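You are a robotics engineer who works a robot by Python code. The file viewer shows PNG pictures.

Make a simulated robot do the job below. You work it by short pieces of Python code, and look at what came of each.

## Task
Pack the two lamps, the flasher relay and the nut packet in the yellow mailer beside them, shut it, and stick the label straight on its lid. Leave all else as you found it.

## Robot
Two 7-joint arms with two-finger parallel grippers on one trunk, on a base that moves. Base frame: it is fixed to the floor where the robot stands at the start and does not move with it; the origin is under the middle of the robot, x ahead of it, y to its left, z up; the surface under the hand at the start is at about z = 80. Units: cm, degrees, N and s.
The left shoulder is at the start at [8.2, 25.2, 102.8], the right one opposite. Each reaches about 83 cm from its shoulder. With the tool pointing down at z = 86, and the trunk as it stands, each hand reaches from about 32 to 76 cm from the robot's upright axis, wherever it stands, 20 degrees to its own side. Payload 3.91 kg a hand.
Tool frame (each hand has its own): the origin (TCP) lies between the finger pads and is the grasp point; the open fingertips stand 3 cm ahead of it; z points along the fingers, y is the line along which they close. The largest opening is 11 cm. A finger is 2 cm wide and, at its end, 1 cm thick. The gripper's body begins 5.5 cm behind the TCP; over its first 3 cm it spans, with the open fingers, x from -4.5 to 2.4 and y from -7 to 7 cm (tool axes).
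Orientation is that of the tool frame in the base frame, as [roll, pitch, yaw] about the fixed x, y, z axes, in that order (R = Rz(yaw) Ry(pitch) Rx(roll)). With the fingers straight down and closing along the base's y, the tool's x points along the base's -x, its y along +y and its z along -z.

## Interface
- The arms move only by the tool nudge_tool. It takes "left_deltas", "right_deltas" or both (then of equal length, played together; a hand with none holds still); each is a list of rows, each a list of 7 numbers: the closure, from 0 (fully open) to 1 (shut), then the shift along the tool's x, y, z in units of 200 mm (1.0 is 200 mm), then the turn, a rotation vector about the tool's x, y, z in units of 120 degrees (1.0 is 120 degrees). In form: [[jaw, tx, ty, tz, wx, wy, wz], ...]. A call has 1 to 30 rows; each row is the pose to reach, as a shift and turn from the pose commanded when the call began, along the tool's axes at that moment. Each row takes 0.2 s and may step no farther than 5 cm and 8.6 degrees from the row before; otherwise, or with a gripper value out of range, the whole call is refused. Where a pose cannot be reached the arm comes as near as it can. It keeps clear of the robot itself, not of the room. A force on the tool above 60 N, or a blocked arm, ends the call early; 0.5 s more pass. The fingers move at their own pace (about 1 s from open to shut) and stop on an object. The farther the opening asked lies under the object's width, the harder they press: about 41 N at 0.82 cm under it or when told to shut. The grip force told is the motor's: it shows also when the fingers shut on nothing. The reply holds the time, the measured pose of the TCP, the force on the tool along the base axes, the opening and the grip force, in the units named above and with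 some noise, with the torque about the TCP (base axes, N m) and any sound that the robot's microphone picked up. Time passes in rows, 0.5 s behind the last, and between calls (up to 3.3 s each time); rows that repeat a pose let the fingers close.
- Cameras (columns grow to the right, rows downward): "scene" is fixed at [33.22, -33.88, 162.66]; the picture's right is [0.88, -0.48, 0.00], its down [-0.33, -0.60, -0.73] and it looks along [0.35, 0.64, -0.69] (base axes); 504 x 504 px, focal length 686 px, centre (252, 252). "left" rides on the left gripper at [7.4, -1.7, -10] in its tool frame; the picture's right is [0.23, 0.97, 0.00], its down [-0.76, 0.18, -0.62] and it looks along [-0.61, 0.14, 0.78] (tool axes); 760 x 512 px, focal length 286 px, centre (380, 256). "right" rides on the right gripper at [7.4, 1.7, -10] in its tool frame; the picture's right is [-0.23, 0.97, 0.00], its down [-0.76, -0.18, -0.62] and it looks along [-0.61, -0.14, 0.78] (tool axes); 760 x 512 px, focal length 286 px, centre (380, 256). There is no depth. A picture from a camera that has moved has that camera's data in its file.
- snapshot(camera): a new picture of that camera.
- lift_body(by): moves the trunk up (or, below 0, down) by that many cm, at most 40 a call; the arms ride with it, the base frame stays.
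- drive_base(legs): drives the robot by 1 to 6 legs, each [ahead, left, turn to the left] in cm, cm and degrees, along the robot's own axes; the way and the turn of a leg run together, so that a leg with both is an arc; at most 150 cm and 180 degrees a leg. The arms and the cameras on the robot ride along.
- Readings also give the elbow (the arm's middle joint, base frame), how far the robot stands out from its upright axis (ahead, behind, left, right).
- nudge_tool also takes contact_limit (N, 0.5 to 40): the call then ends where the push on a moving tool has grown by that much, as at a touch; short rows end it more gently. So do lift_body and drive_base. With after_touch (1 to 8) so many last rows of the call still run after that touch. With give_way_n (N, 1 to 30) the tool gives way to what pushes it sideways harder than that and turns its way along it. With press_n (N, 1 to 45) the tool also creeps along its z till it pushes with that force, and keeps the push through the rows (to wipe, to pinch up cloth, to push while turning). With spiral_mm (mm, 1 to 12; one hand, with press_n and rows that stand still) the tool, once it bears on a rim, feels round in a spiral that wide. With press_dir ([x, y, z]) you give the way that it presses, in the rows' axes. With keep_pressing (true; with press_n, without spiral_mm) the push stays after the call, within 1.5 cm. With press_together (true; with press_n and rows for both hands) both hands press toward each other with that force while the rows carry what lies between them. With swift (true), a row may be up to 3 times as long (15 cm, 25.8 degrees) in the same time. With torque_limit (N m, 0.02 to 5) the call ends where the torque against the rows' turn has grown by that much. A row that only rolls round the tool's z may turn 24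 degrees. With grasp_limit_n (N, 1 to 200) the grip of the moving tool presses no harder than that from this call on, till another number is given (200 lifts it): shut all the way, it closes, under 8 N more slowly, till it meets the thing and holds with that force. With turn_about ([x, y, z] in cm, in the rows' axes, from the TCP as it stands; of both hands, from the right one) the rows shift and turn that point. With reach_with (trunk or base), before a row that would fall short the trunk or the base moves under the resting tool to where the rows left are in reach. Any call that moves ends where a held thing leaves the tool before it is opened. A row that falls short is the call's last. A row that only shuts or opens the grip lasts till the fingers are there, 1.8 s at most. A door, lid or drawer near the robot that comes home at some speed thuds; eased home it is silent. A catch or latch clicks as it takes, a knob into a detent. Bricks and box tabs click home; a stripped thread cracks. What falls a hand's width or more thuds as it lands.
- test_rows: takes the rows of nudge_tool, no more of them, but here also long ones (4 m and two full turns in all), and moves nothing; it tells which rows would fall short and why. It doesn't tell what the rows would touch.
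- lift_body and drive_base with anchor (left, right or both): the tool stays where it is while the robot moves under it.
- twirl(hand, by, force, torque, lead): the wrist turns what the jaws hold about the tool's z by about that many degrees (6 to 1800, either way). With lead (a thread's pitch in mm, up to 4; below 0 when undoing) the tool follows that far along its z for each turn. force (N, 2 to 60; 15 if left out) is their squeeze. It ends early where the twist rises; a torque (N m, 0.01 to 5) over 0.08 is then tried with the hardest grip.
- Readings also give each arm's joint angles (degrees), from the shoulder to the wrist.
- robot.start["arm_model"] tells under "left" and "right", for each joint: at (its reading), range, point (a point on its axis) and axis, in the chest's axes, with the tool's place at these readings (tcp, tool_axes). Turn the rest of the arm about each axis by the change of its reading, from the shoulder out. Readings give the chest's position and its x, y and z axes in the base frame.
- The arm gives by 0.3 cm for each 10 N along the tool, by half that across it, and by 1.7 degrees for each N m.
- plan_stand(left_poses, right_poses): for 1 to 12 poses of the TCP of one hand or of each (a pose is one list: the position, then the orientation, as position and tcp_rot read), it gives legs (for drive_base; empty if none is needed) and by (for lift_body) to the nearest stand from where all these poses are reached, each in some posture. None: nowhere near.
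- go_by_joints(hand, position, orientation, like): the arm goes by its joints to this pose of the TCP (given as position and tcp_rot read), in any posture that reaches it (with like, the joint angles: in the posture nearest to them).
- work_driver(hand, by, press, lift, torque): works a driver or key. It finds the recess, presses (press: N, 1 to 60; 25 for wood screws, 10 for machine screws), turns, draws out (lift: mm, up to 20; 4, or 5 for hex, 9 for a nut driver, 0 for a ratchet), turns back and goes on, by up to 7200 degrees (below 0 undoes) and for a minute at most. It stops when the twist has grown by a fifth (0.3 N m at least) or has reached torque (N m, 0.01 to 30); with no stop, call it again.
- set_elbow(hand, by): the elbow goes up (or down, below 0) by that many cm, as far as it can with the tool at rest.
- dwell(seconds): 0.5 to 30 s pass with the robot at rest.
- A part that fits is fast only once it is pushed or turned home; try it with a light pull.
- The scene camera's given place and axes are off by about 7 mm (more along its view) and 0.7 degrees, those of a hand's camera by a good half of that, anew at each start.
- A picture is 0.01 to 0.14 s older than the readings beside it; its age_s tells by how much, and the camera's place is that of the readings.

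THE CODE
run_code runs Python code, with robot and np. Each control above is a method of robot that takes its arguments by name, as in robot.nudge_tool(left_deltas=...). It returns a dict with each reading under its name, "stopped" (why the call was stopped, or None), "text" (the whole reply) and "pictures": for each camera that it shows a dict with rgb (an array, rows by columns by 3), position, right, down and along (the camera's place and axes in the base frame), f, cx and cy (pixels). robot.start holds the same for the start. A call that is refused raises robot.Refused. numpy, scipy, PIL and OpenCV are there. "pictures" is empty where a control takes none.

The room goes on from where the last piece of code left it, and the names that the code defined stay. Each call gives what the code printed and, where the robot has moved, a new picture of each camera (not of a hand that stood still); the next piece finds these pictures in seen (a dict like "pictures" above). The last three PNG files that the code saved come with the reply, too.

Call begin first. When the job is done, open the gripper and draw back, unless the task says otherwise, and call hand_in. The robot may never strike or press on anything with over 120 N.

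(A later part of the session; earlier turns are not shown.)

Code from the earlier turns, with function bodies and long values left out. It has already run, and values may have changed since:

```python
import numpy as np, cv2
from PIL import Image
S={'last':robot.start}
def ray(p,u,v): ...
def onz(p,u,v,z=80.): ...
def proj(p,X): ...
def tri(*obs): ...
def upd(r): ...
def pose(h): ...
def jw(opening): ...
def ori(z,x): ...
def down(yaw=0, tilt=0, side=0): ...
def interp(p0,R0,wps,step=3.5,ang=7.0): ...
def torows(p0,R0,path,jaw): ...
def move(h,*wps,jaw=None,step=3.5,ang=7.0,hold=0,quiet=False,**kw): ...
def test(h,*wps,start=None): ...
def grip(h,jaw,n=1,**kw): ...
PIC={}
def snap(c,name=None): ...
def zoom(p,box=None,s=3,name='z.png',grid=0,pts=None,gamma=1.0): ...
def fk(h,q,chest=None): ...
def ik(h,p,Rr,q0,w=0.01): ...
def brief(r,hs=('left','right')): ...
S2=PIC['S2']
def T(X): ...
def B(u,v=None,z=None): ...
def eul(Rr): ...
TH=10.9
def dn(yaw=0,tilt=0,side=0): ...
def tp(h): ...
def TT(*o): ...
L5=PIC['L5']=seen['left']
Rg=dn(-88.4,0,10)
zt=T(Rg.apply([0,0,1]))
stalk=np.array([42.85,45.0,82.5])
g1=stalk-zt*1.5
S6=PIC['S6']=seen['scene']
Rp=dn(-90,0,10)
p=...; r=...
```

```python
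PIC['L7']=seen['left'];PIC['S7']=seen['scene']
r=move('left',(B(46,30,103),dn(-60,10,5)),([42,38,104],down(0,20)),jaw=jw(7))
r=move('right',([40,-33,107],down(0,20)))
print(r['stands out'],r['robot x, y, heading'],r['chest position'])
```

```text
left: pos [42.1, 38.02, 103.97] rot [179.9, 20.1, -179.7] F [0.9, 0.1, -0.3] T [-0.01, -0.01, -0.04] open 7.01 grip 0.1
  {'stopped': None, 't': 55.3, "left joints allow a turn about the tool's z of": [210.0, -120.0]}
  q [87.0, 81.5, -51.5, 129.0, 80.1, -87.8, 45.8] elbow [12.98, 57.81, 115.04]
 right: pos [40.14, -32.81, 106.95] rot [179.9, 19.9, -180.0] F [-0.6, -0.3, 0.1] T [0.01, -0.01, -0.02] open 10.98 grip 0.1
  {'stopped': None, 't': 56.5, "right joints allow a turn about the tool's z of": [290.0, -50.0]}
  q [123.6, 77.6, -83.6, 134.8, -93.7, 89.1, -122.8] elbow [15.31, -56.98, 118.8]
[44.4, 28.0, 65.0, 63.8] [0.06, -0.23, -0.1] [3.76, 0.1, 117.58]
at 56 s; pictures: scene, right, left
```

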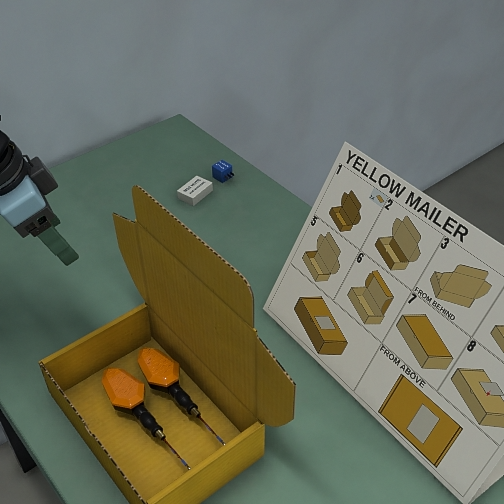

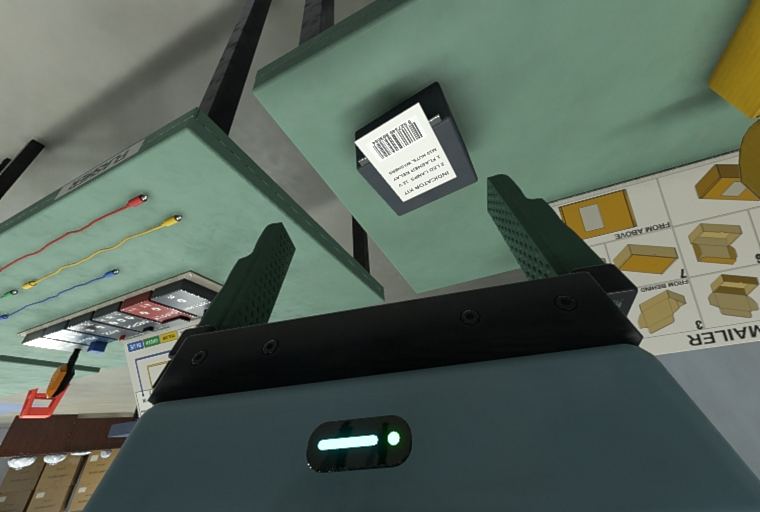

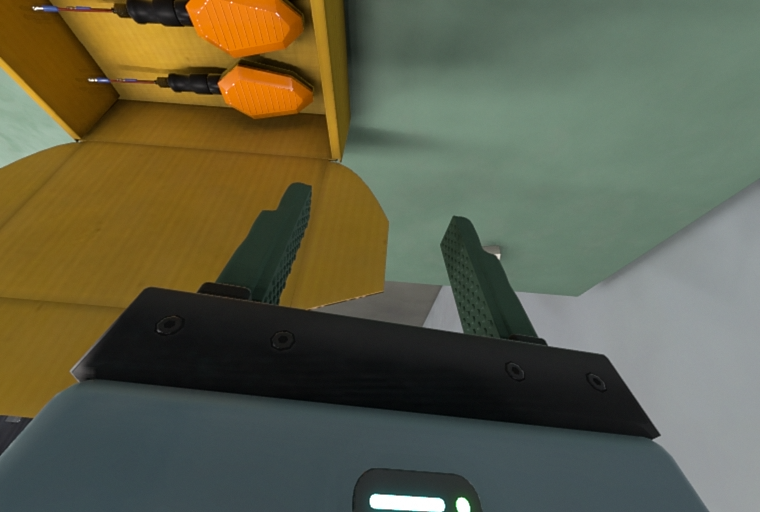

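```python
PIC['L8']=seen['left'];PIC['R6']=seen['right']
def rob():
    x,y,h=S['last']['robot x, y, heading'];return np.r_[T([x,y,0])[:2],h-TH]
r=upd(robot.drive_base(legs=[[0,0,11.0],[0,7,0]],contact_limit=10));brief(r);print(rob(),r['stands out'])
if not r['stopped']:
    r=upd(robot.drive_base(legs=[[17,0,0]],contact_limit=10));brief(r);print(rob(),r['stands out'])
```

```text
left: pos [32.49, 52.6, 103.83] rot [-179.9, 20.1, -168.5] F [-0.3, -0.4, 0.8] T [-0.05, -0.04, -0.02] open 7.01 grip 0.1
 right: pos [44.29, -17.26, 107.03] rot [180.0, 19.9, -168.5] F [0.3, 0.7, 0.5] T [0.0, 0.02, 0.01] open 10.98 grip 0.0
  {'stopped': None, 't': 60.2}
  q [87.0, 81.6, -51.5, 128.9, 80.2, -87.8, 45.6] elbow [-0.26, 66.08, 115.26]
  q [123.6, 77.5, -83.7, 134.9, -93.7, 89.2, -122.8] elbow [24.89, -45.99, 119.07]
[-0.21  7.23  0.4 ] [44.4, 28.0, 65.1, 63.7]
 left: pos [48.91, 55.95, 103.9] rot [-180.0, 20.0, -168.4] F [-0.5, -0.9, -0.7] T [0.0, 0.02, 0.0] open 7.01 grip 0.1
 right: pos [61.15, -13.89, 106.9] rot [180.0, 19.7, -168.4] F [0.1, 0.1, -0.5] T [0.05, 0.03, -0.01] open 10.98 grip 0.0
  {'stopped': None, 't': 64.1}
  q [87.0, 81.5, -51.5, 128.9, 80.2, -87.8, 45.6] elbow [16.01, 69.57, 115.22]
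  q [123.6, 77.5, -83.7, 134.8, -93.7, 89.2, -122.8] elbow [41.49, -42.42, 118.79]
[17.03  7.1   0.9 ] [44.5, 28.0, 64.9, 63.8]
at 64 s; pictures: scene, right, left
```

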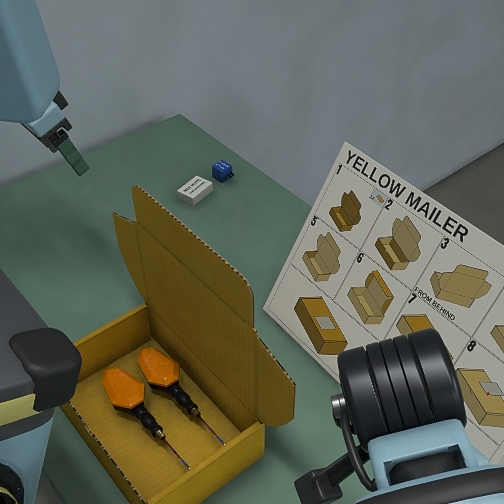

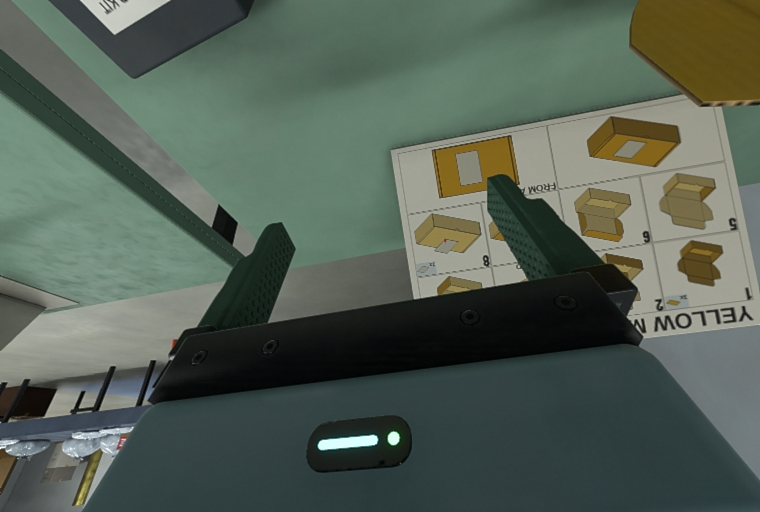

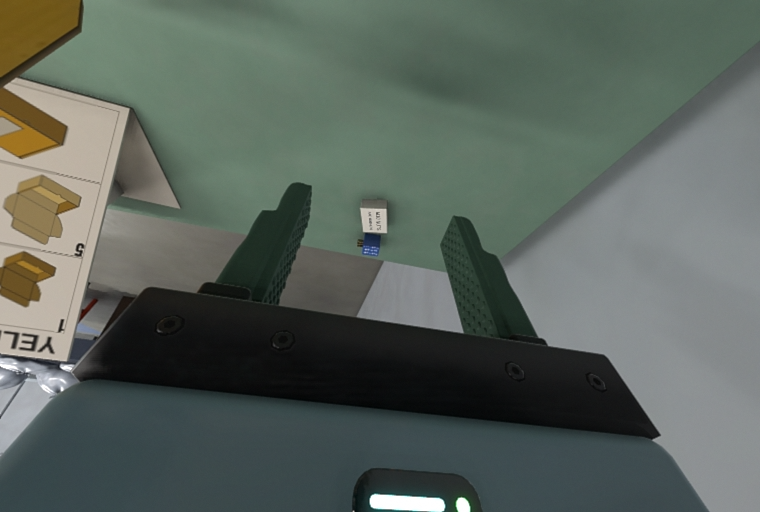

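```python
PIC['L9']=seen['left'];PIC['R7']=seen['right']
r=move('left',(B(72,46,104),dn(0,15)),quiet=True)
r=upd(robot.lift_body(by=-10));brief(r);print(r['chest position'],r['stands out'])
test('left',(B(83,46,92),dn(0,10)),(B(84,46,83.4),dn(0,5)),(B(90.5,47,84),dn(0,25)))
```

```text
left: pos [61.94, 58.93, 94.29] rot [-179.6, 15.0, -169.0] F [-1.0, -0.3, -1.5] T [-0.04, 0.0, 0.0] open 7.01 grip 0.0
 right: pos [60.98, -13.92, 97.11] rot [179.7, 19.9, -168.5] F [-0.1, 1.0, 0.2] T [-0.01, 0.02, -0.02] open 10.98 grip 0.2
  {'stopped': None, 't': 67.0}
  q [88.6, 51.8, -30.8, 101.1, 64.8, -110.3, 29.3] elbow [32.06, 64.89, 96.29]
  q [92.9, 74.9, -37.8, 138.6, -94.6, 100.9, -122.2] elbow [44.04, -42.09, 103.42]
[21.01, 11.54, 107.41] [58.4, 31.1, 58.4, 64.2]
every row is in reach
at 67 s; pictures: scene, right, left
```

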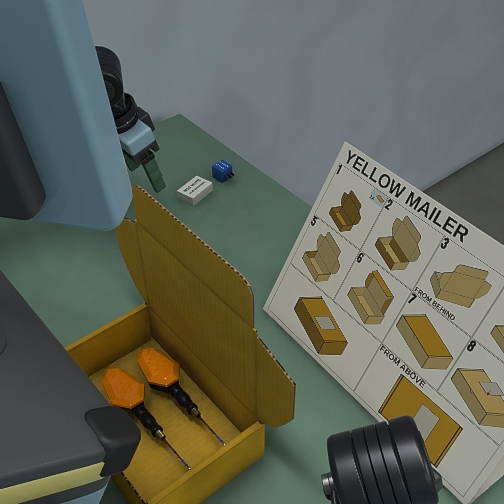

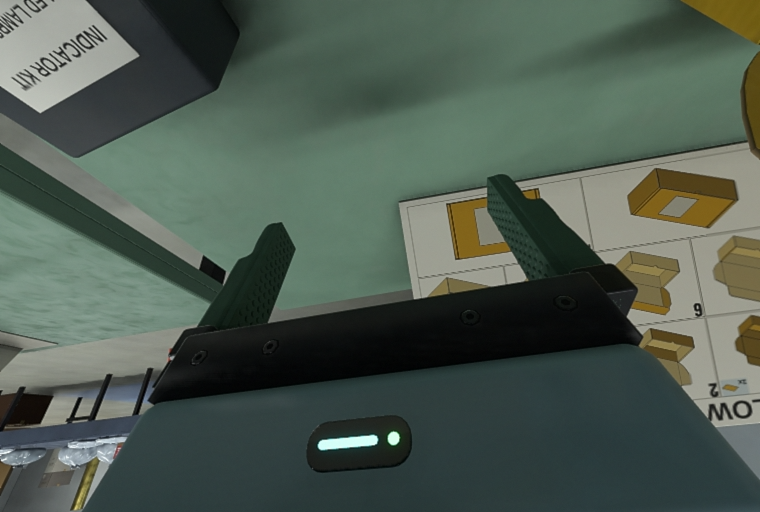

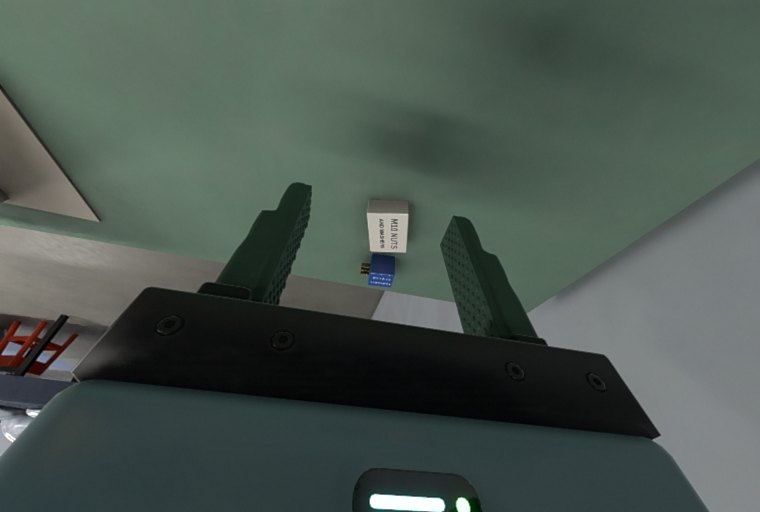

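```python
PIC['L10']=seen['left'];PIC['R8']=seen['right']
r=upd(robot.set_elbow(hand='left',by=10));brief(r,('left',));print(r['stands out'])
r=move('left',(B(83.5,46,91),dn(0,8)),step=2.5,hold=2)
p=snap('left','L11');zoom(p,(280,100,500,300),5,'z.png',grid=20)
zoom(PIC['S2'],(170,150,250,215),12,'s.png',grid=10)
```

```text
left: pos [62.0, 58.76, 94.14] rot [179.8, 15.2, -169.0] F [0.4, -0.7, 0.5] T [0.02, -0.03, 0.03] open 7.01 grip 0.1
  {'stopped': None, 't': 68.8}
  q [118.4, 64.2, -74.9, 101.3, 81.6, -89.6, 35.6] elbow [28.74, 68.18, 106.35]
[58.4, 31.1, 61.1, 64.3]
 left: pos [73.32, 61.02, 91.12] rot [-179.8, 8.1, -169.1] F [0.6, -0.3, 0.1] T [-0.02, 0.0, 0.0] open 7.01 grip 0.0
  {'stopped': None, 't': 70.4, "left joints allow a turn about the tool's z of": [190.0, -150.0]}
  q [120.2, 41.3, -79.1, 60.2, 81.6, -89.9, 17.5] elbow [40.03, 61.3, 106.45]
at 70 s; pictures: scene, left, z.png, s.png
```

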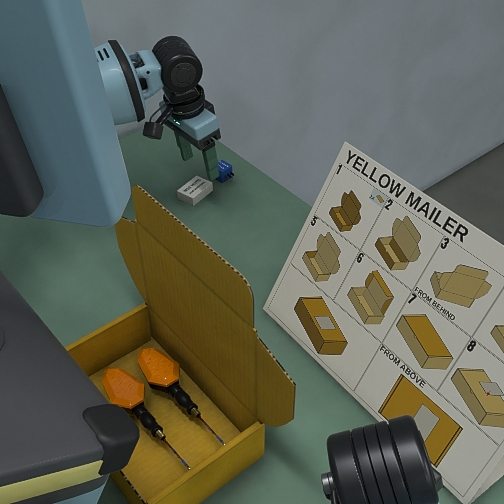

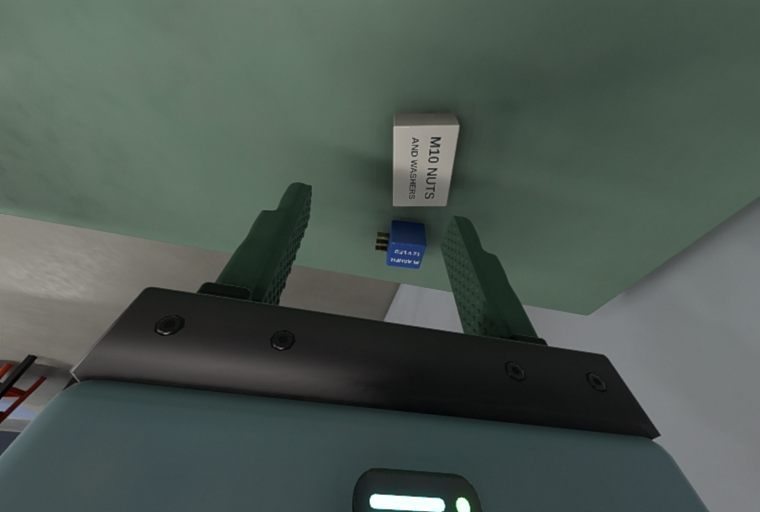

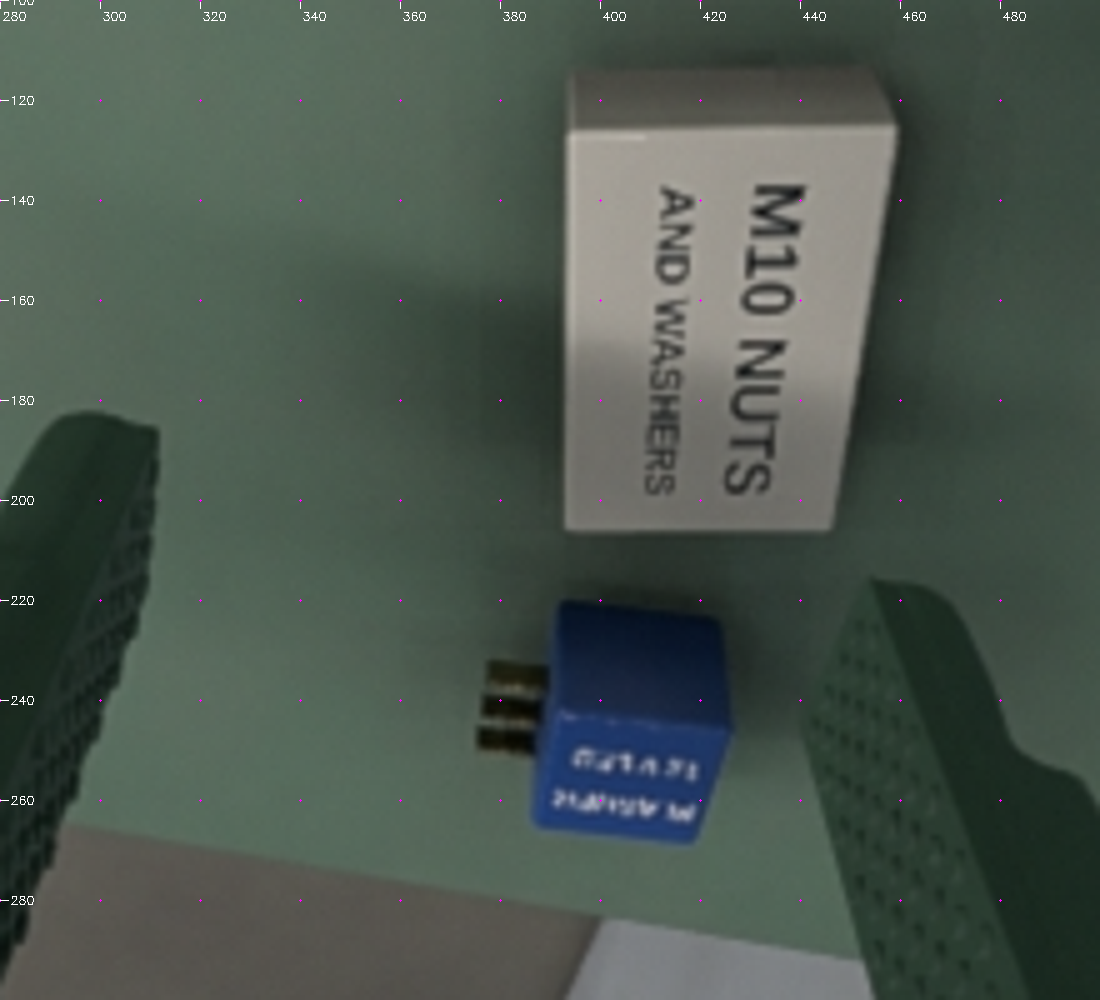

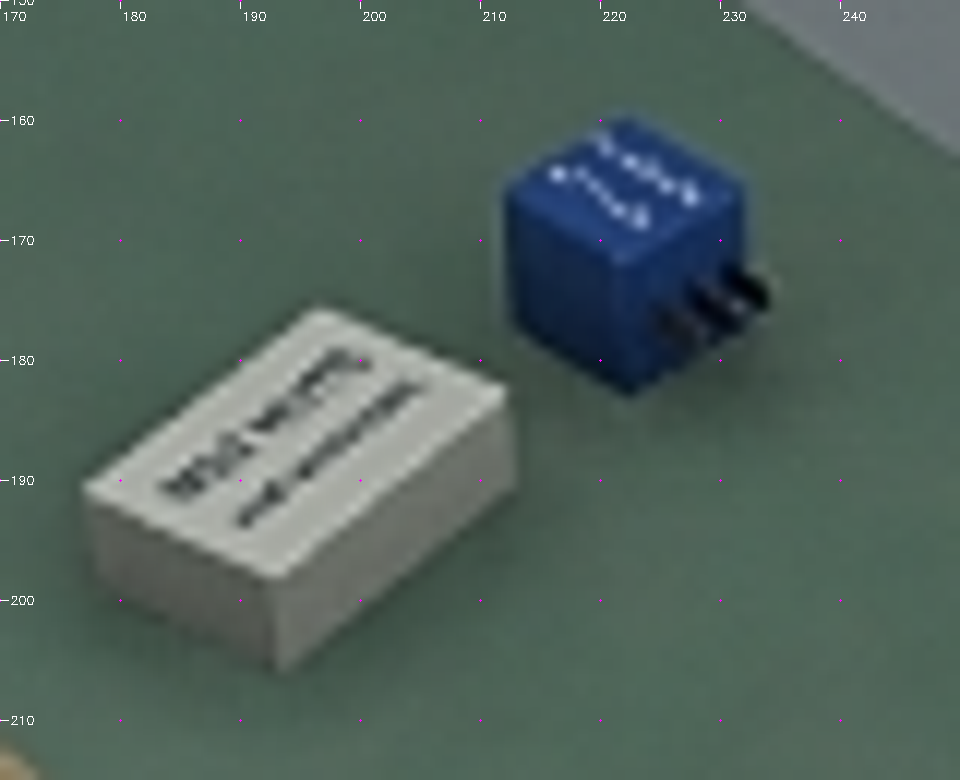

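```python
L11=PIC['L11'];L10=PIC['L10'];L3=PIC['L3']
for a,b,c in [((393,126),(193,198),(367,213)),((459.5,125),(177,190.5),(409,214)),((446.5,206),(196.5,175.5),(406,252)),((393,206),(212.5,182),(370,252))]:
    print(TT((L11,*a),(S2,*b)),TT((L11,*a),(L10,*c)),T(onz(L11,*a,82.2)))
print('bottom',T(onz(L11,394,114,80.1)),T(onz(L11,454,113.5,80.1)))
for a,b in [((390,242),(222,171)),((426.5,245),(212,165.5)),((419,268.5),(222,159.5)),((386.5,265),(232,165))]:
    print(TT((L11,*a),(S2,*b)),T(onz(L11,*a,83.1)))
print('bottom',T(onz(L11,392,220,80.1)),T(onz(L11,424,223,80.1)))
```

```text
(array([82.73, 46.36, 80.1 ]), [0.18, 0.18]) (array([81.48, 46.17, 82.81]), [0.04, 0.04]) [81.72 46.19 82.2 ]
(array([81.86, 50.7 , 79.72]), [0.31, 0.31]) (array([80.57, 49.95, 82.71]), [0.09, 0.09]) [80.72 50.02 82.2 ]
(array([88.46, 52.82, 79.07]), [0.03, 0.03]) (array([86.03, 51.36, 82.83]), [0.05, 0.05]) [86.43 51.55 82.2 ]
(array([88.97, 48.11, 79.98]), [0.04, 0.04]) (array([86.63, 47.53, 83.3 ]), [0.03, 0.03]) [87.42 47.7  82.2 ]
bottom [81.79 46.27 80.1 ] [80.84 50.03 80.1 ]
(array([91.84, 48.61, 81.15]), [0.16, 0.16]) [90.26 48.21 83.1 ]
(array([92.01, 52.14, 80.43]), [0.17, 0.17]) [89.82 51.13 83.1 ]
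(array([94.71, 52.26, 80.8 ]), [0.33, 0.33]) [92.71 51.47 83.1 ]
(array([94.69, 48.97, 81.21]), [0.27, 0.27]) [93.01 48.6  83.1 ]
bottom [90.41 48.4  80.1 ] [90.02 51.21 80.1 ]
at 70 s; pictures: none, as the robot has not moved
```

```python
Rg=dn(-75,0,0)
nut=np.array([84.0,48.85,82.2])
test('left',(B(82,48,91),dn(-40,4)),(B(84,48.85,89),Rg),(B(84,48.85,83.5),Rg))
r=move('left',(B(82,48,91),dn(-40,4)),(B(84,48.85,88.5),Rg),jaw=jw(7.8),step=2,hold=2)
p=snap('left','L12');zoom(p,(250,100,550,300),4,'z.png',grid=20,pts=[B(nut)])
print(tp('left'))
```

```text
every row is in reach
 left: pos [73.04, 63.89, 88.27] rot [-179.7, -0.1, 116.0] F [0.7, 0.6, -0.2] T [-0.02, -0.02, 0.02] open 7.83 grip 0.0
  {'stopped': None, 't': 73.4, "left joints allow a turn about the tool's z of": [100.0, -240.0]}
  q [120.2, 34.6, -81.4, 41.9, 83.4, -94.0, -68.6] elbow [43.09, 58.47, 105.83]
[83.8  48.93 88.27]
at 73 s; pictures: scene, left, z.png
```

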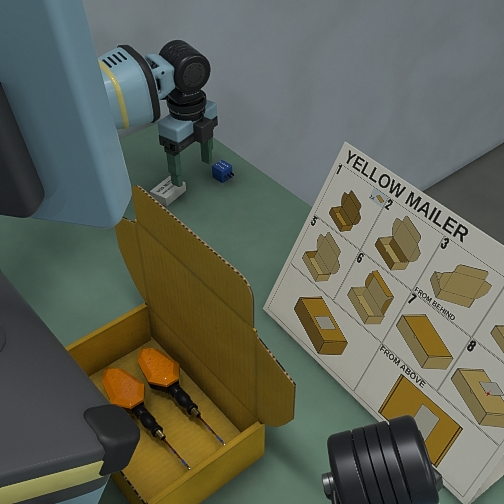

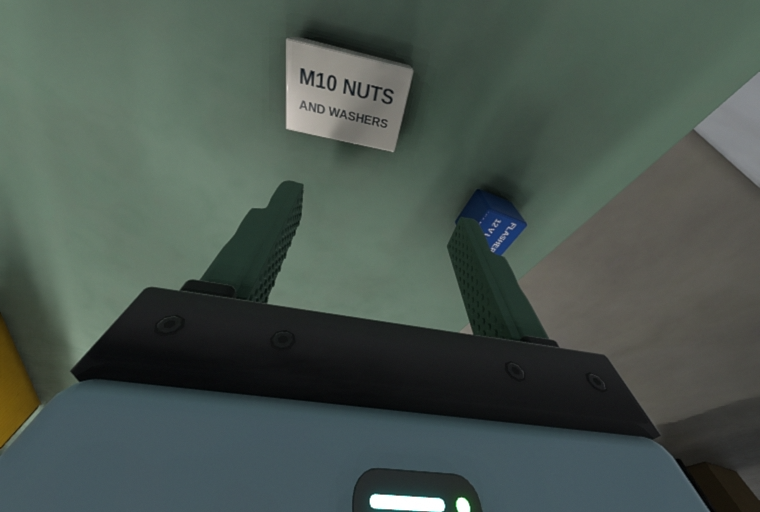

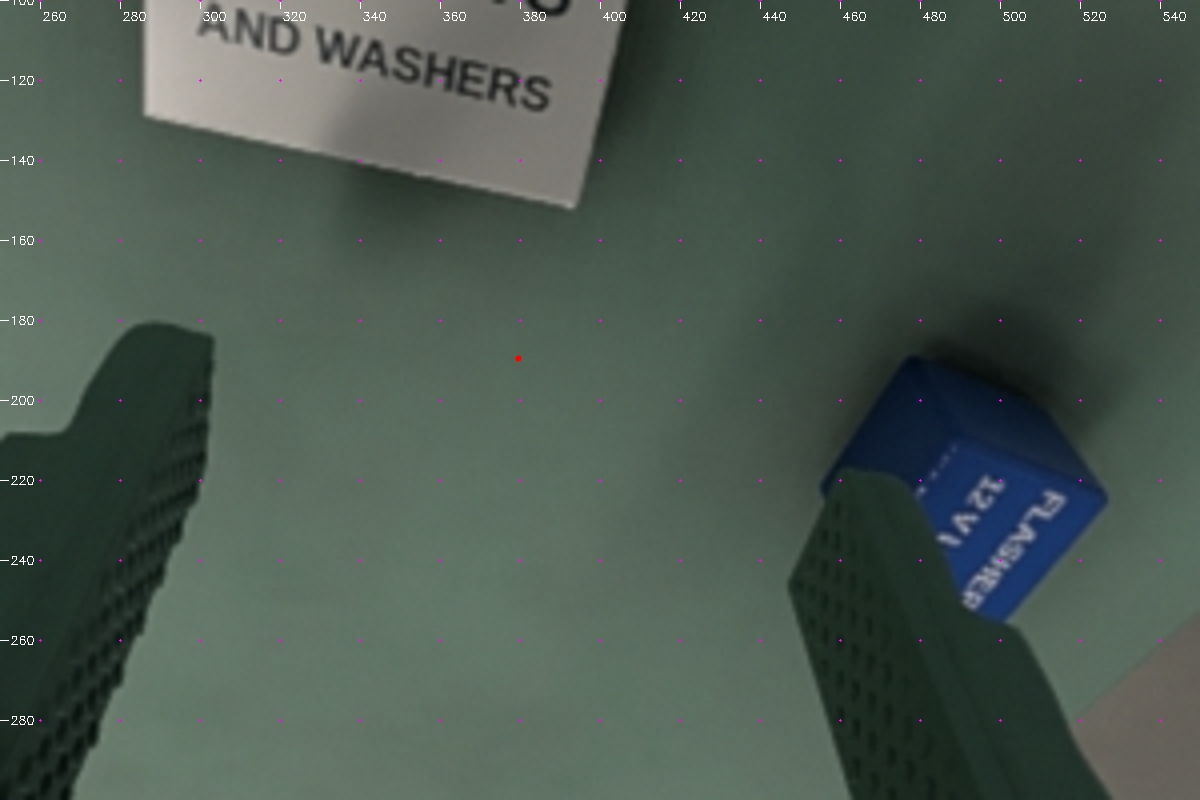

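```python
L12=PIC['L12']
print(r['text'])
r=upd(robot.dwell(seconds=1.5))
p=snap('left','L13');s=snap('scene','S13')
c=np.array([T(onz(p,*a,82.2)) for a in [(286,38),(413.5,69),(394,152),(286,129)]]);print(c,c.mean(0))
print('relay',T(onz(p,489,210,83.1)),T(onz(p,527,224,83.1)),T(onz(p,478,188,80.1)))
zoom(p,(250,0,550,300),3,'z.png',grid=20)
d=np.abs(s['rgb'].astype(int)-PIC['S7']['rgb'].astype(int)).sum(2).clip(0,255).astype(np.uint8);Image.fromarray(d).resize((1008,1008)).save('d.png')
```

```text
t: 73.4
left_position: [73.04, 63.89, 88.27]
left_tcp_rot: [-179.7, -0.1, 116.0]
left_contact_force: [0.7, 0.6, -0.2]
left_mean force: [0.22, 0.45, 0.34]
left_wrist_torque: [-0.02, -0.02, 0.02]
left_opening: 7.83
left_grip_force: 0.0
left_joint angles: [120.2, 34.6, -81.4, 41.9, 83.4, -94.0, -68.6]
left_elbow: [43.09, 58.47, 105.83]
right_position: [60.94, -13.91, 96.99]
right_tcp_rot: [179.7, 19.9, -168.5]
right_contact_force: [1.1, 0.0, 0.1]
right_mean force: [-0.21, 0.35, -0.33]
right_wrist_torque: [-0.04, 0.01, 0.0]
right_opening: 10.98
right_grip_force: 0.1
right_joint angles: [93.1, 75.1, -38.3, 138.6, -94.7, 100.5, -122.3]
right_elbow: [44.01, -42.47, 103.17]
left joints allow a turn about the tool's z of: [100.0, -240.0]
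trunk travel left (down, up): [-32.9, 18.5]
robot x, y, heading: [15.37, 10.19, 11.8]
stands out: [73.5, 31.1, 50.3, 64.3]
chest position: [21.07, 11.56, 107.35]
chest axes: [[0.8292, 0.1688, -0.5328], [-0.1995, 0.9799, -0.0001], [0.5221, 0.1063, 0.8462]]
[[76.8  53.31 82.2 ]
 [82.49 55.05 82.2 ]
 [83.63 51.23 82.2 ]
 [77.95 49.53 82.2 ]] [80.22 52.28 82.2 ]
relay [90.23 51.2  83.1 ] [92.98 51.57 83.1 ] [90.33 51.28 80.1 ]
at 75 s; pictures: scene, z.png, d.png
```

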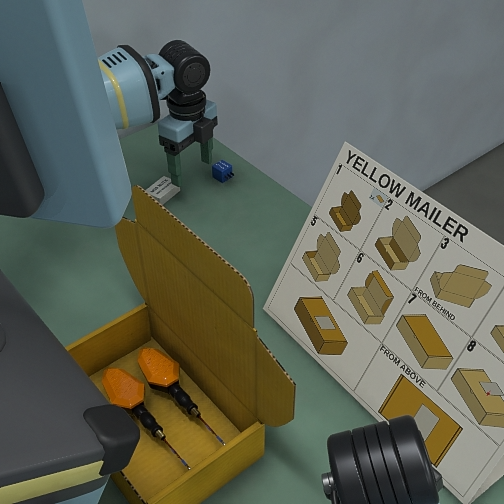

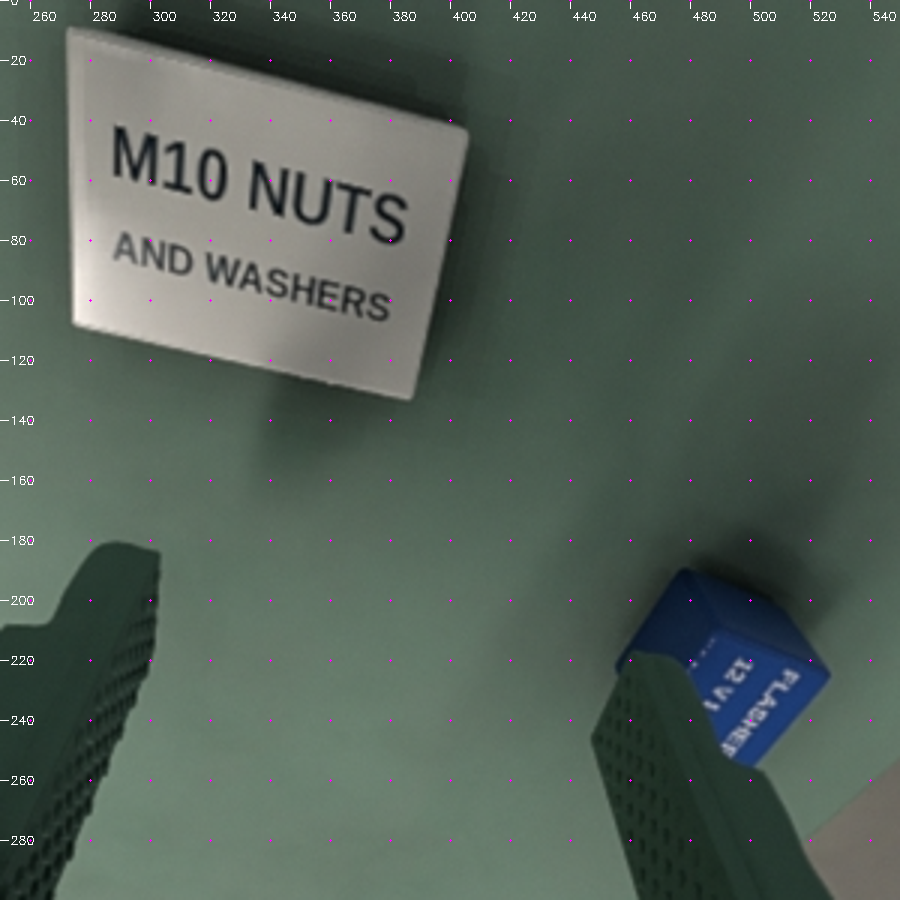

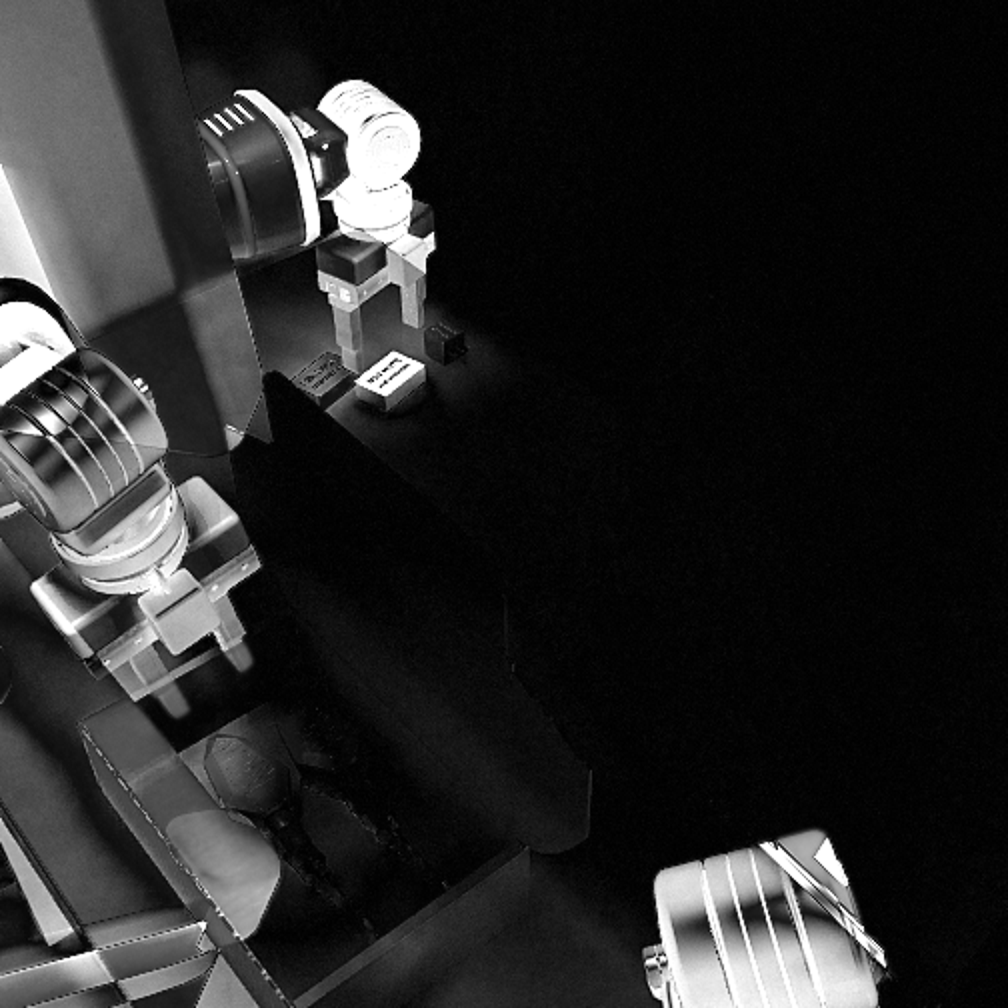

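```python
r=upd(robot.dwell(seconds=2))
p2=snap('left','L14')
print(np.abs(p2['rgb'][0:160,260:420].astype(int)-p['rgb'][0:160,260:420]).mean())
c=np.array([T(onz(p2,*a,82.2)) for a in [(272,9),(406,43),(387,133),(274,108)]]);print(c,c.mean(0))
d=(c[1]-c[0])+(c[2]-c[3]);yw=np.degrees(np.arctan2(d[1],d[0]));print(yw)
nut=c.mean(0);Rg=dn(-90+yw)
r=move('left',(B(nut[0],nut[1],88.3),Rg),step=2,hold=2)
p=snap('left','L15');zoom(p,(250,100,550,300),3,'z.png',grid=20,pts=[B(x) for x in c])
print(tp('left'))
```

```text
7.775143229166667
[[75.98 53.99 82.2 ]
 [81.65 55.72 82.2 ]
 [82.79 51.92 82.2 ]
 [77.11 50.23 82.2 ]] [79.38 52.96 82.2 ]
16.800765642624793
 left: pos [67.93, 66.92, 88.44] rot [179.9, 0.2, 117.6] F [0.2, 0.6, -0.3] T [0.01, 0.0, 0.02] open 7.83 grip 0.0
  {'stopped': None, 't': 78.3, "left joints allow a turn about the tool's z of": [100.0, -230.0]}
  q [118.2, 47.5, -79.6, 58.7, 83.8, -94.7, -63.2] elbow [37.28, 63.51, 105.28]
[79.36 52.87 88.44]
at 78 s; pictures: scene, left, z.png
```

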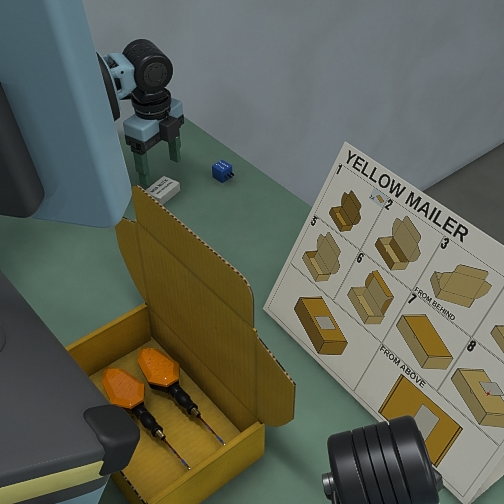

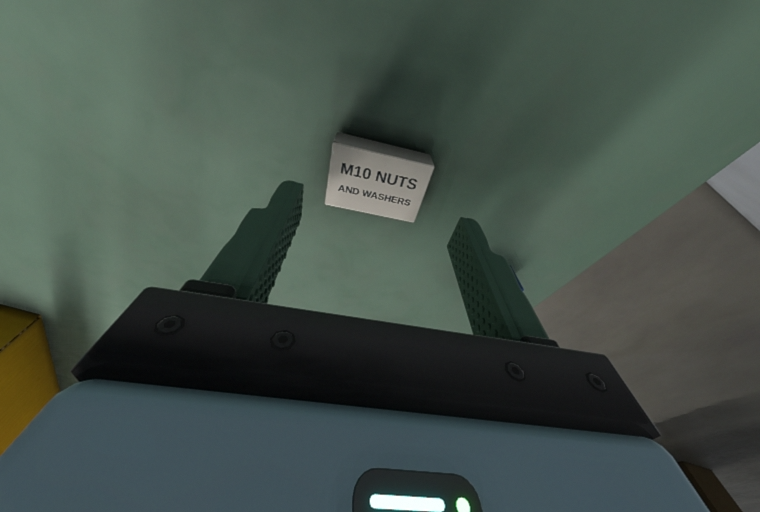

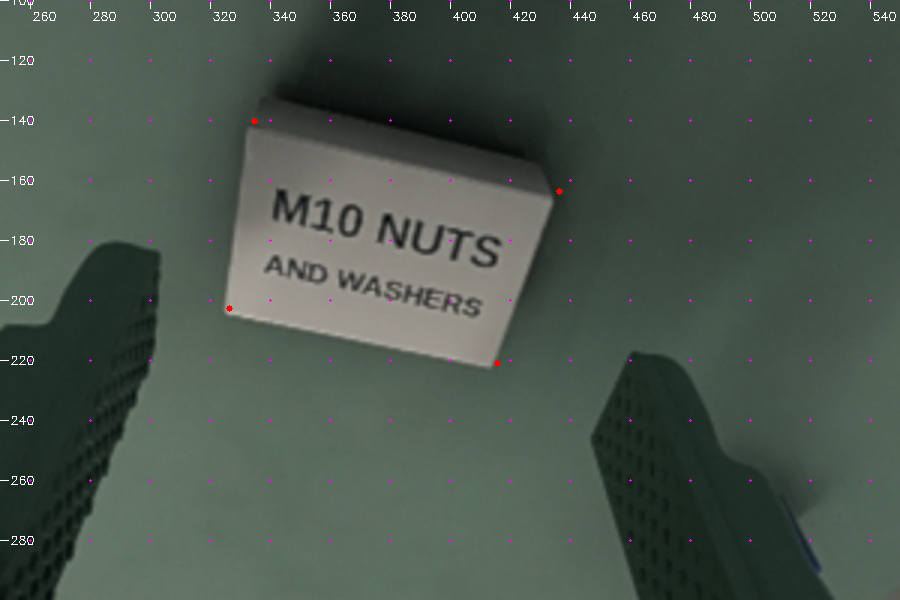

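```python
r=move('left',(B(79.3,52.85,83.55),Rg),step=1.5,contact_limit=4,hold=1)
print(tp('left'))
if not r['stopped']:
    r=grip('left',1.0,n=2,grasp_limit_n=12)
    if 5.3<r['left_opening']<6.3:
        r=move('left',(B(78,52,90),Rg),(B(66,47,96),dn(-30,0)),step=2.5,hold=1)
```

```text
left: pos [67.94, 66.96, 83.44] rot [179.9, 0.2, 117.6] F [0.1, -0.1, 0.3] T [0.01, 0.0, 0.0] open 7.83 grip 0.1
  {'stopped': None, 't': 80.6, "left joints allow a turn about the tool's z of": [100.0, -230.0]}
  q [113.6, 47.2, -81.0, 58.0, 83.6, -89.0, -63.4] elbow [37.25, 63.57, 103.22]
[79.38 52.9  83.44]
 left: pos [67.95, 66.98, 83.61] rot [-180.0, -0.3, 117.7] F [0.2, 0.8, 0.3] T [-0.01, 0.0, -0.05] open 5.92 grip 9.1
  {'stopped': None, 't': 82.6, "left joints allow a turn about the tool's z of": [100.0, -230.0]}
  q [113.7, 47.1, -81.1, 57.9, 83.5, -89.3, -63.4] elbow [37.2, 63.01, 103.33]
 left: pos [55.95, 58.59, 95.79] rot [-179.7, 0.1, 160.8] F [-1.0, -0.5, -0.7] T [-0.04, 0.02, 0.01] open 5.92 grip 9.2
  {'stopped': None, 't': 85.3, "left joints allow a turn about the tool's z of": [170.0, -160.0]}
  q [122.7, 66.2, -76.5, 102.0, 93.4, -103.7, 5.5] elbow [27.31, 68.31, 107.57]
at 85 s; pictures: scene, left
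```

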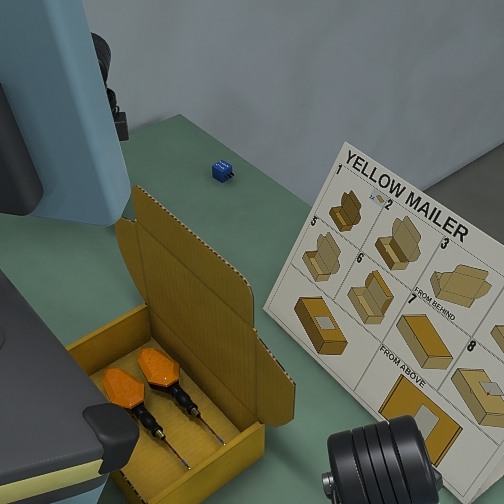

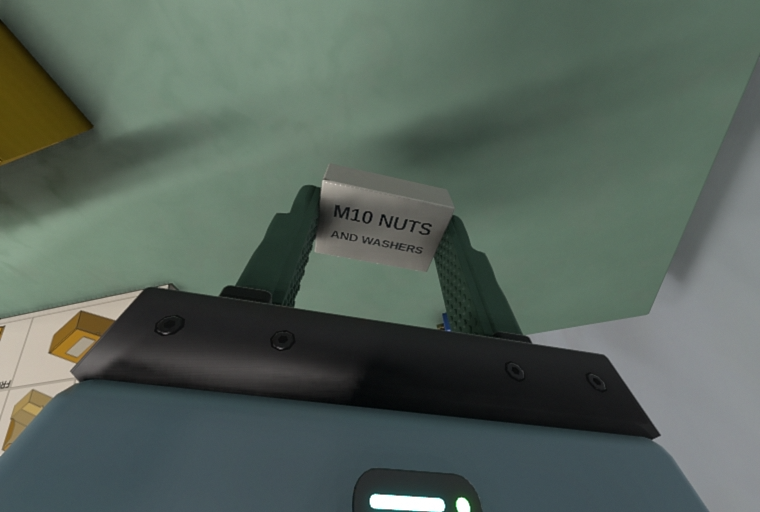

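```python
L7=PIC['L7'];L8=PIC['L8']
print('wire1',TT((L7,349,259),(L8,34,9)),'wire2',TT((L7,394,261),(L8,89,80)))
print('stud1',TT((L7,360,200),(L8,125,11)),'tip1',TT((L7,393,35),(L8,304,22)),'tip2',TT((L7,461,58),(L8,314,97)))
r=upd(robot.lift_body(by=10));brief(r,('left',))
r=upd(robot.drive_base(legs=[[-17,0,0]]));brief(r);print(rob(),r['stands out'])
test('left',(B(46,35,100),dn(0)),(B(45,15,96),dn(0)),(B(45,4,92),dn(0)),(B(45,4,84),dn(0)))
```

```text
wire1 (array([48.24, -0.27, 83.78]), [0.02, 0.02]) wire2 (array([53.46,  0.35, 84.41]), [0.08, 0.08])
stud1 (array([47.94,  7.73, 84.05]), [0.09, 0.09]) tip1 (array([48.53, 21.22, 81.68]), [0.09, 0.09]) tip2 (array([54.66, 21.06, 81.93]), [0.19, 0.19])
 left: pos [56.03, 58.65, 105.81] rot [-179.7, 0.3, 160.8] F [0.6, 0.7, 0.7] T [-0.01, -0.01, 0.03] open 5.92 grip 9.4
  {'stopped': None, 't': 87.0}
  q [94.2, 58.2, -48.9, 96.9, 82.2, -114.9, 2.6] elbow [28.57, 66.53, 112.15]
 left: pos [39.57, 55.36, 105.87] rot [-179.8, 0.3, 160.8] F [0.0, -0.1, -1.6] T [0.02, 0.0, 0.0] open 5.92 grip 8.8
 right: pos [44.71, -17.21, 107.06] rot [-179.8, 19.7, -168.3] F [0.1, -0.4, -1.3] T [0.01, 0.05, -0.02] open 10.98 grip 0.0
  {'stopped': None, 't': 89.0}
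  q [94.3, 58.2, -48.9, 97.0, 82.2, -114.9, 2.7] elbow [11.87, 62.96, 112.39]
  q [78.6, 68.6, -32.1, 134.8, -99.2, 105.7, -124.7] elbow [27.75, -43.65, 111.11]
[-0.05  6.91  0.7 ] [54.9, 28.0, 60.1, 63.3]
every row is in reach
at 89 s; pictures: scene, right, left
```

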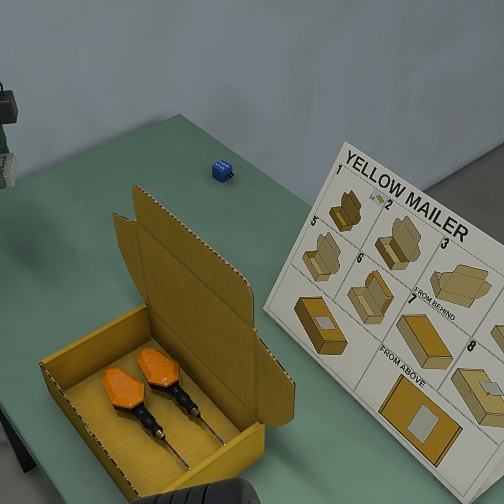

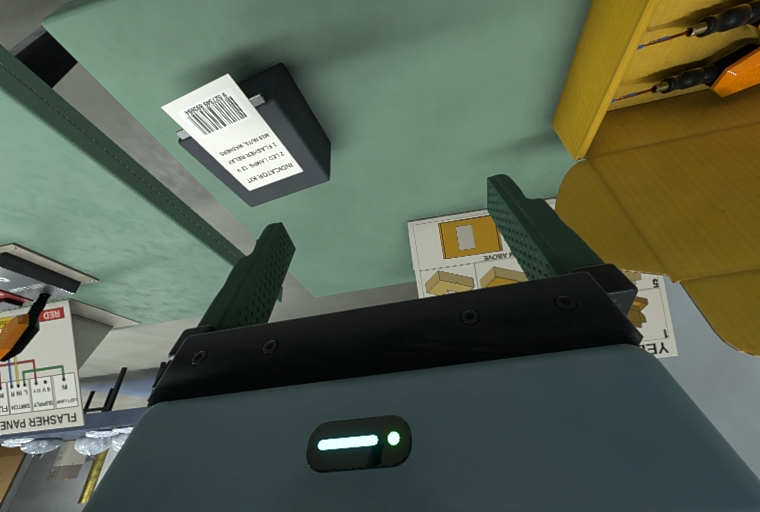

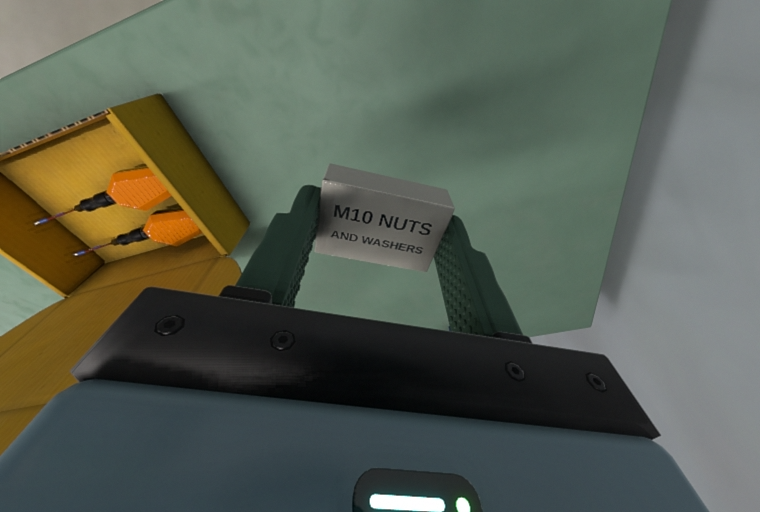

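```python
PIC['R9']=seen['right']
r=move('left',(B(48,42,99),dn(-15)),quiet=True)
r=upd(robot.set_elbow(hand='left',by=8));brief(r,('left',))
r=move('left',(B(46,30,97),dn(0)),(B(45,15,95),dn(0)),(B(45,4,91),dn(0)),step=2.5,hold=3)
print(tp('left'))
```

```text
left: pos [39.11, 50.29, 99.07] rot [179.8, 0.0, 175.8] F [-0.2, -0.5, -0.3] T [-0.04, 0.0, 0.0] open 5.92 grip 9.3
  {'stopped': None, 't': 91.7}
  q [121.9, 62.1, -97.2, 105.7, 93.3, -88.8, 27.7] elbow [11.57, 63.59, 118.42]
 left: pos [43.31, 12.61, 90.89] rot [-179.8, 0.1, -169.1] F [-0.7, 0.6, -0.8] T [-0.02, 0.01, -0.02] open 5.92 grip 9.5
  {'stopped': None, 't': 95.9, "left joints allow a turn about the tool's z of": [250.0, -90.0]}
  q [111.2, 7.5, -98.8, 91.5, 87.4, -80.6, 83.7] elbow [31.68, 40.72, 115.04]
[44.91  4.19 90.89]
at 96 s; pictures: scene, left
```

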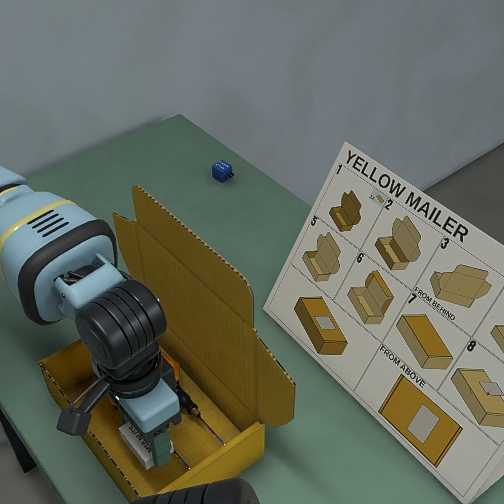

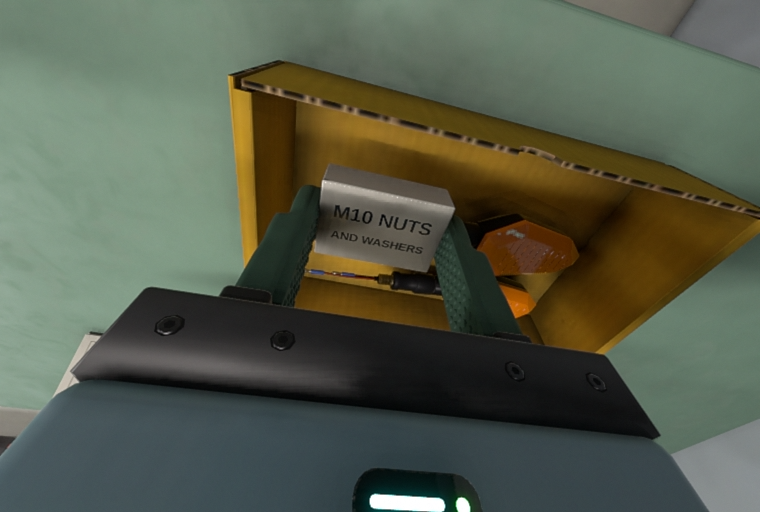

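```python
p=PIC['L16']=seen['left']
c=np.array([T(onz(p,*a,90.89-1.45)) for a in [(323,181),(454,209),(428,271),(314,251)]]);print(c,c.mean(0))
off=c.mean(0)-tp('left')
tg=np.array([45.2-off[0],4.0-off[1]]);print(tg)
r=move('left',(B(*tg,85.3),dn(0)),step=1.5,contact_limit=3,hold=1,quiet=True)
if not r['stopped']:
    r=move('left',(B(*tg,83.6),dn(0)),step=0.4,contact_limit=2.5,hold=1)
print(tp('left'))
if tp('left')[2]<84.3:
    r=grip('left',jw(7.2))
    r=move('left',(B(*tg,92),dn(0)),(B(45,14,98),dn(0)),step=2.5,hold=1)
```

```text
[[43.22  1.22 89.44]
 [43.2   7.17 89.44]
 [47.05  7.25 89.44]
 [47.09  1.17 89.44]] [45.14  4.21 89.44]
[44.97  3.99]
 left: pos [43.35, 12.4, 83.82] rot [179.9, 0.3, -169.1] F [0.7, 0.1, 0.2] T [0.01, 0.0, 0.02] open 5.92 grip 9.6
  {'stopped': "stopped in row 6 (left hand): the force on the tool changed by as much as was asked; the commanded pose now lies on the row's line, as far along as the tool got", 't': 100.2, "left joints allow a turn about the tool's z of": [250.0, -90.0], 'stopped in row 6 (left hand)': "the force on the tool changed by as much as was asked; the commanded pose now lies on the row's line, as far along as the tool got"}
  q [105.3, 5.5, -103.8, 87.2, 81.7, -75.2, 83.2] elbow [31.3, 39.48, 110.93]
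[44.91  3.98 83.82]
 left: pos [43.35, 12.39, 83.82] rot [179.9, 0.3, -169.1] F [0.2, -0.7, 0.4] T [0.01, 0.0, 0.01] open 7.25 grip 0.1
  {'stopped': None, 't': 100.8, "left joints allow a turn about the tool's z of": [250.0, -90.0]}
  q [105.3, 5.5, -103.8, 87.2, 81.7, -75.2, 83.2] elbow [31.3, 39.48, 110.93]
 left: pos [41.31, 22.08, 98.23] rot [179.8, 0.3, -169.2] F [0.6, 0.3, 0.2] T [-0.03, 0.01, 0.01] open 7.25 grip 0.0
  {'stopped': None, 't': 103.2, "left joints allow a turn about the tool's z of": [250.0, -90.0]}
  q [118.2, 24.4, -94.7, 105.8, 92.9, -86.2, 80.5] elbow [28.04, 49.74, 119.38]
at 103 s; pictures: scene, left
```

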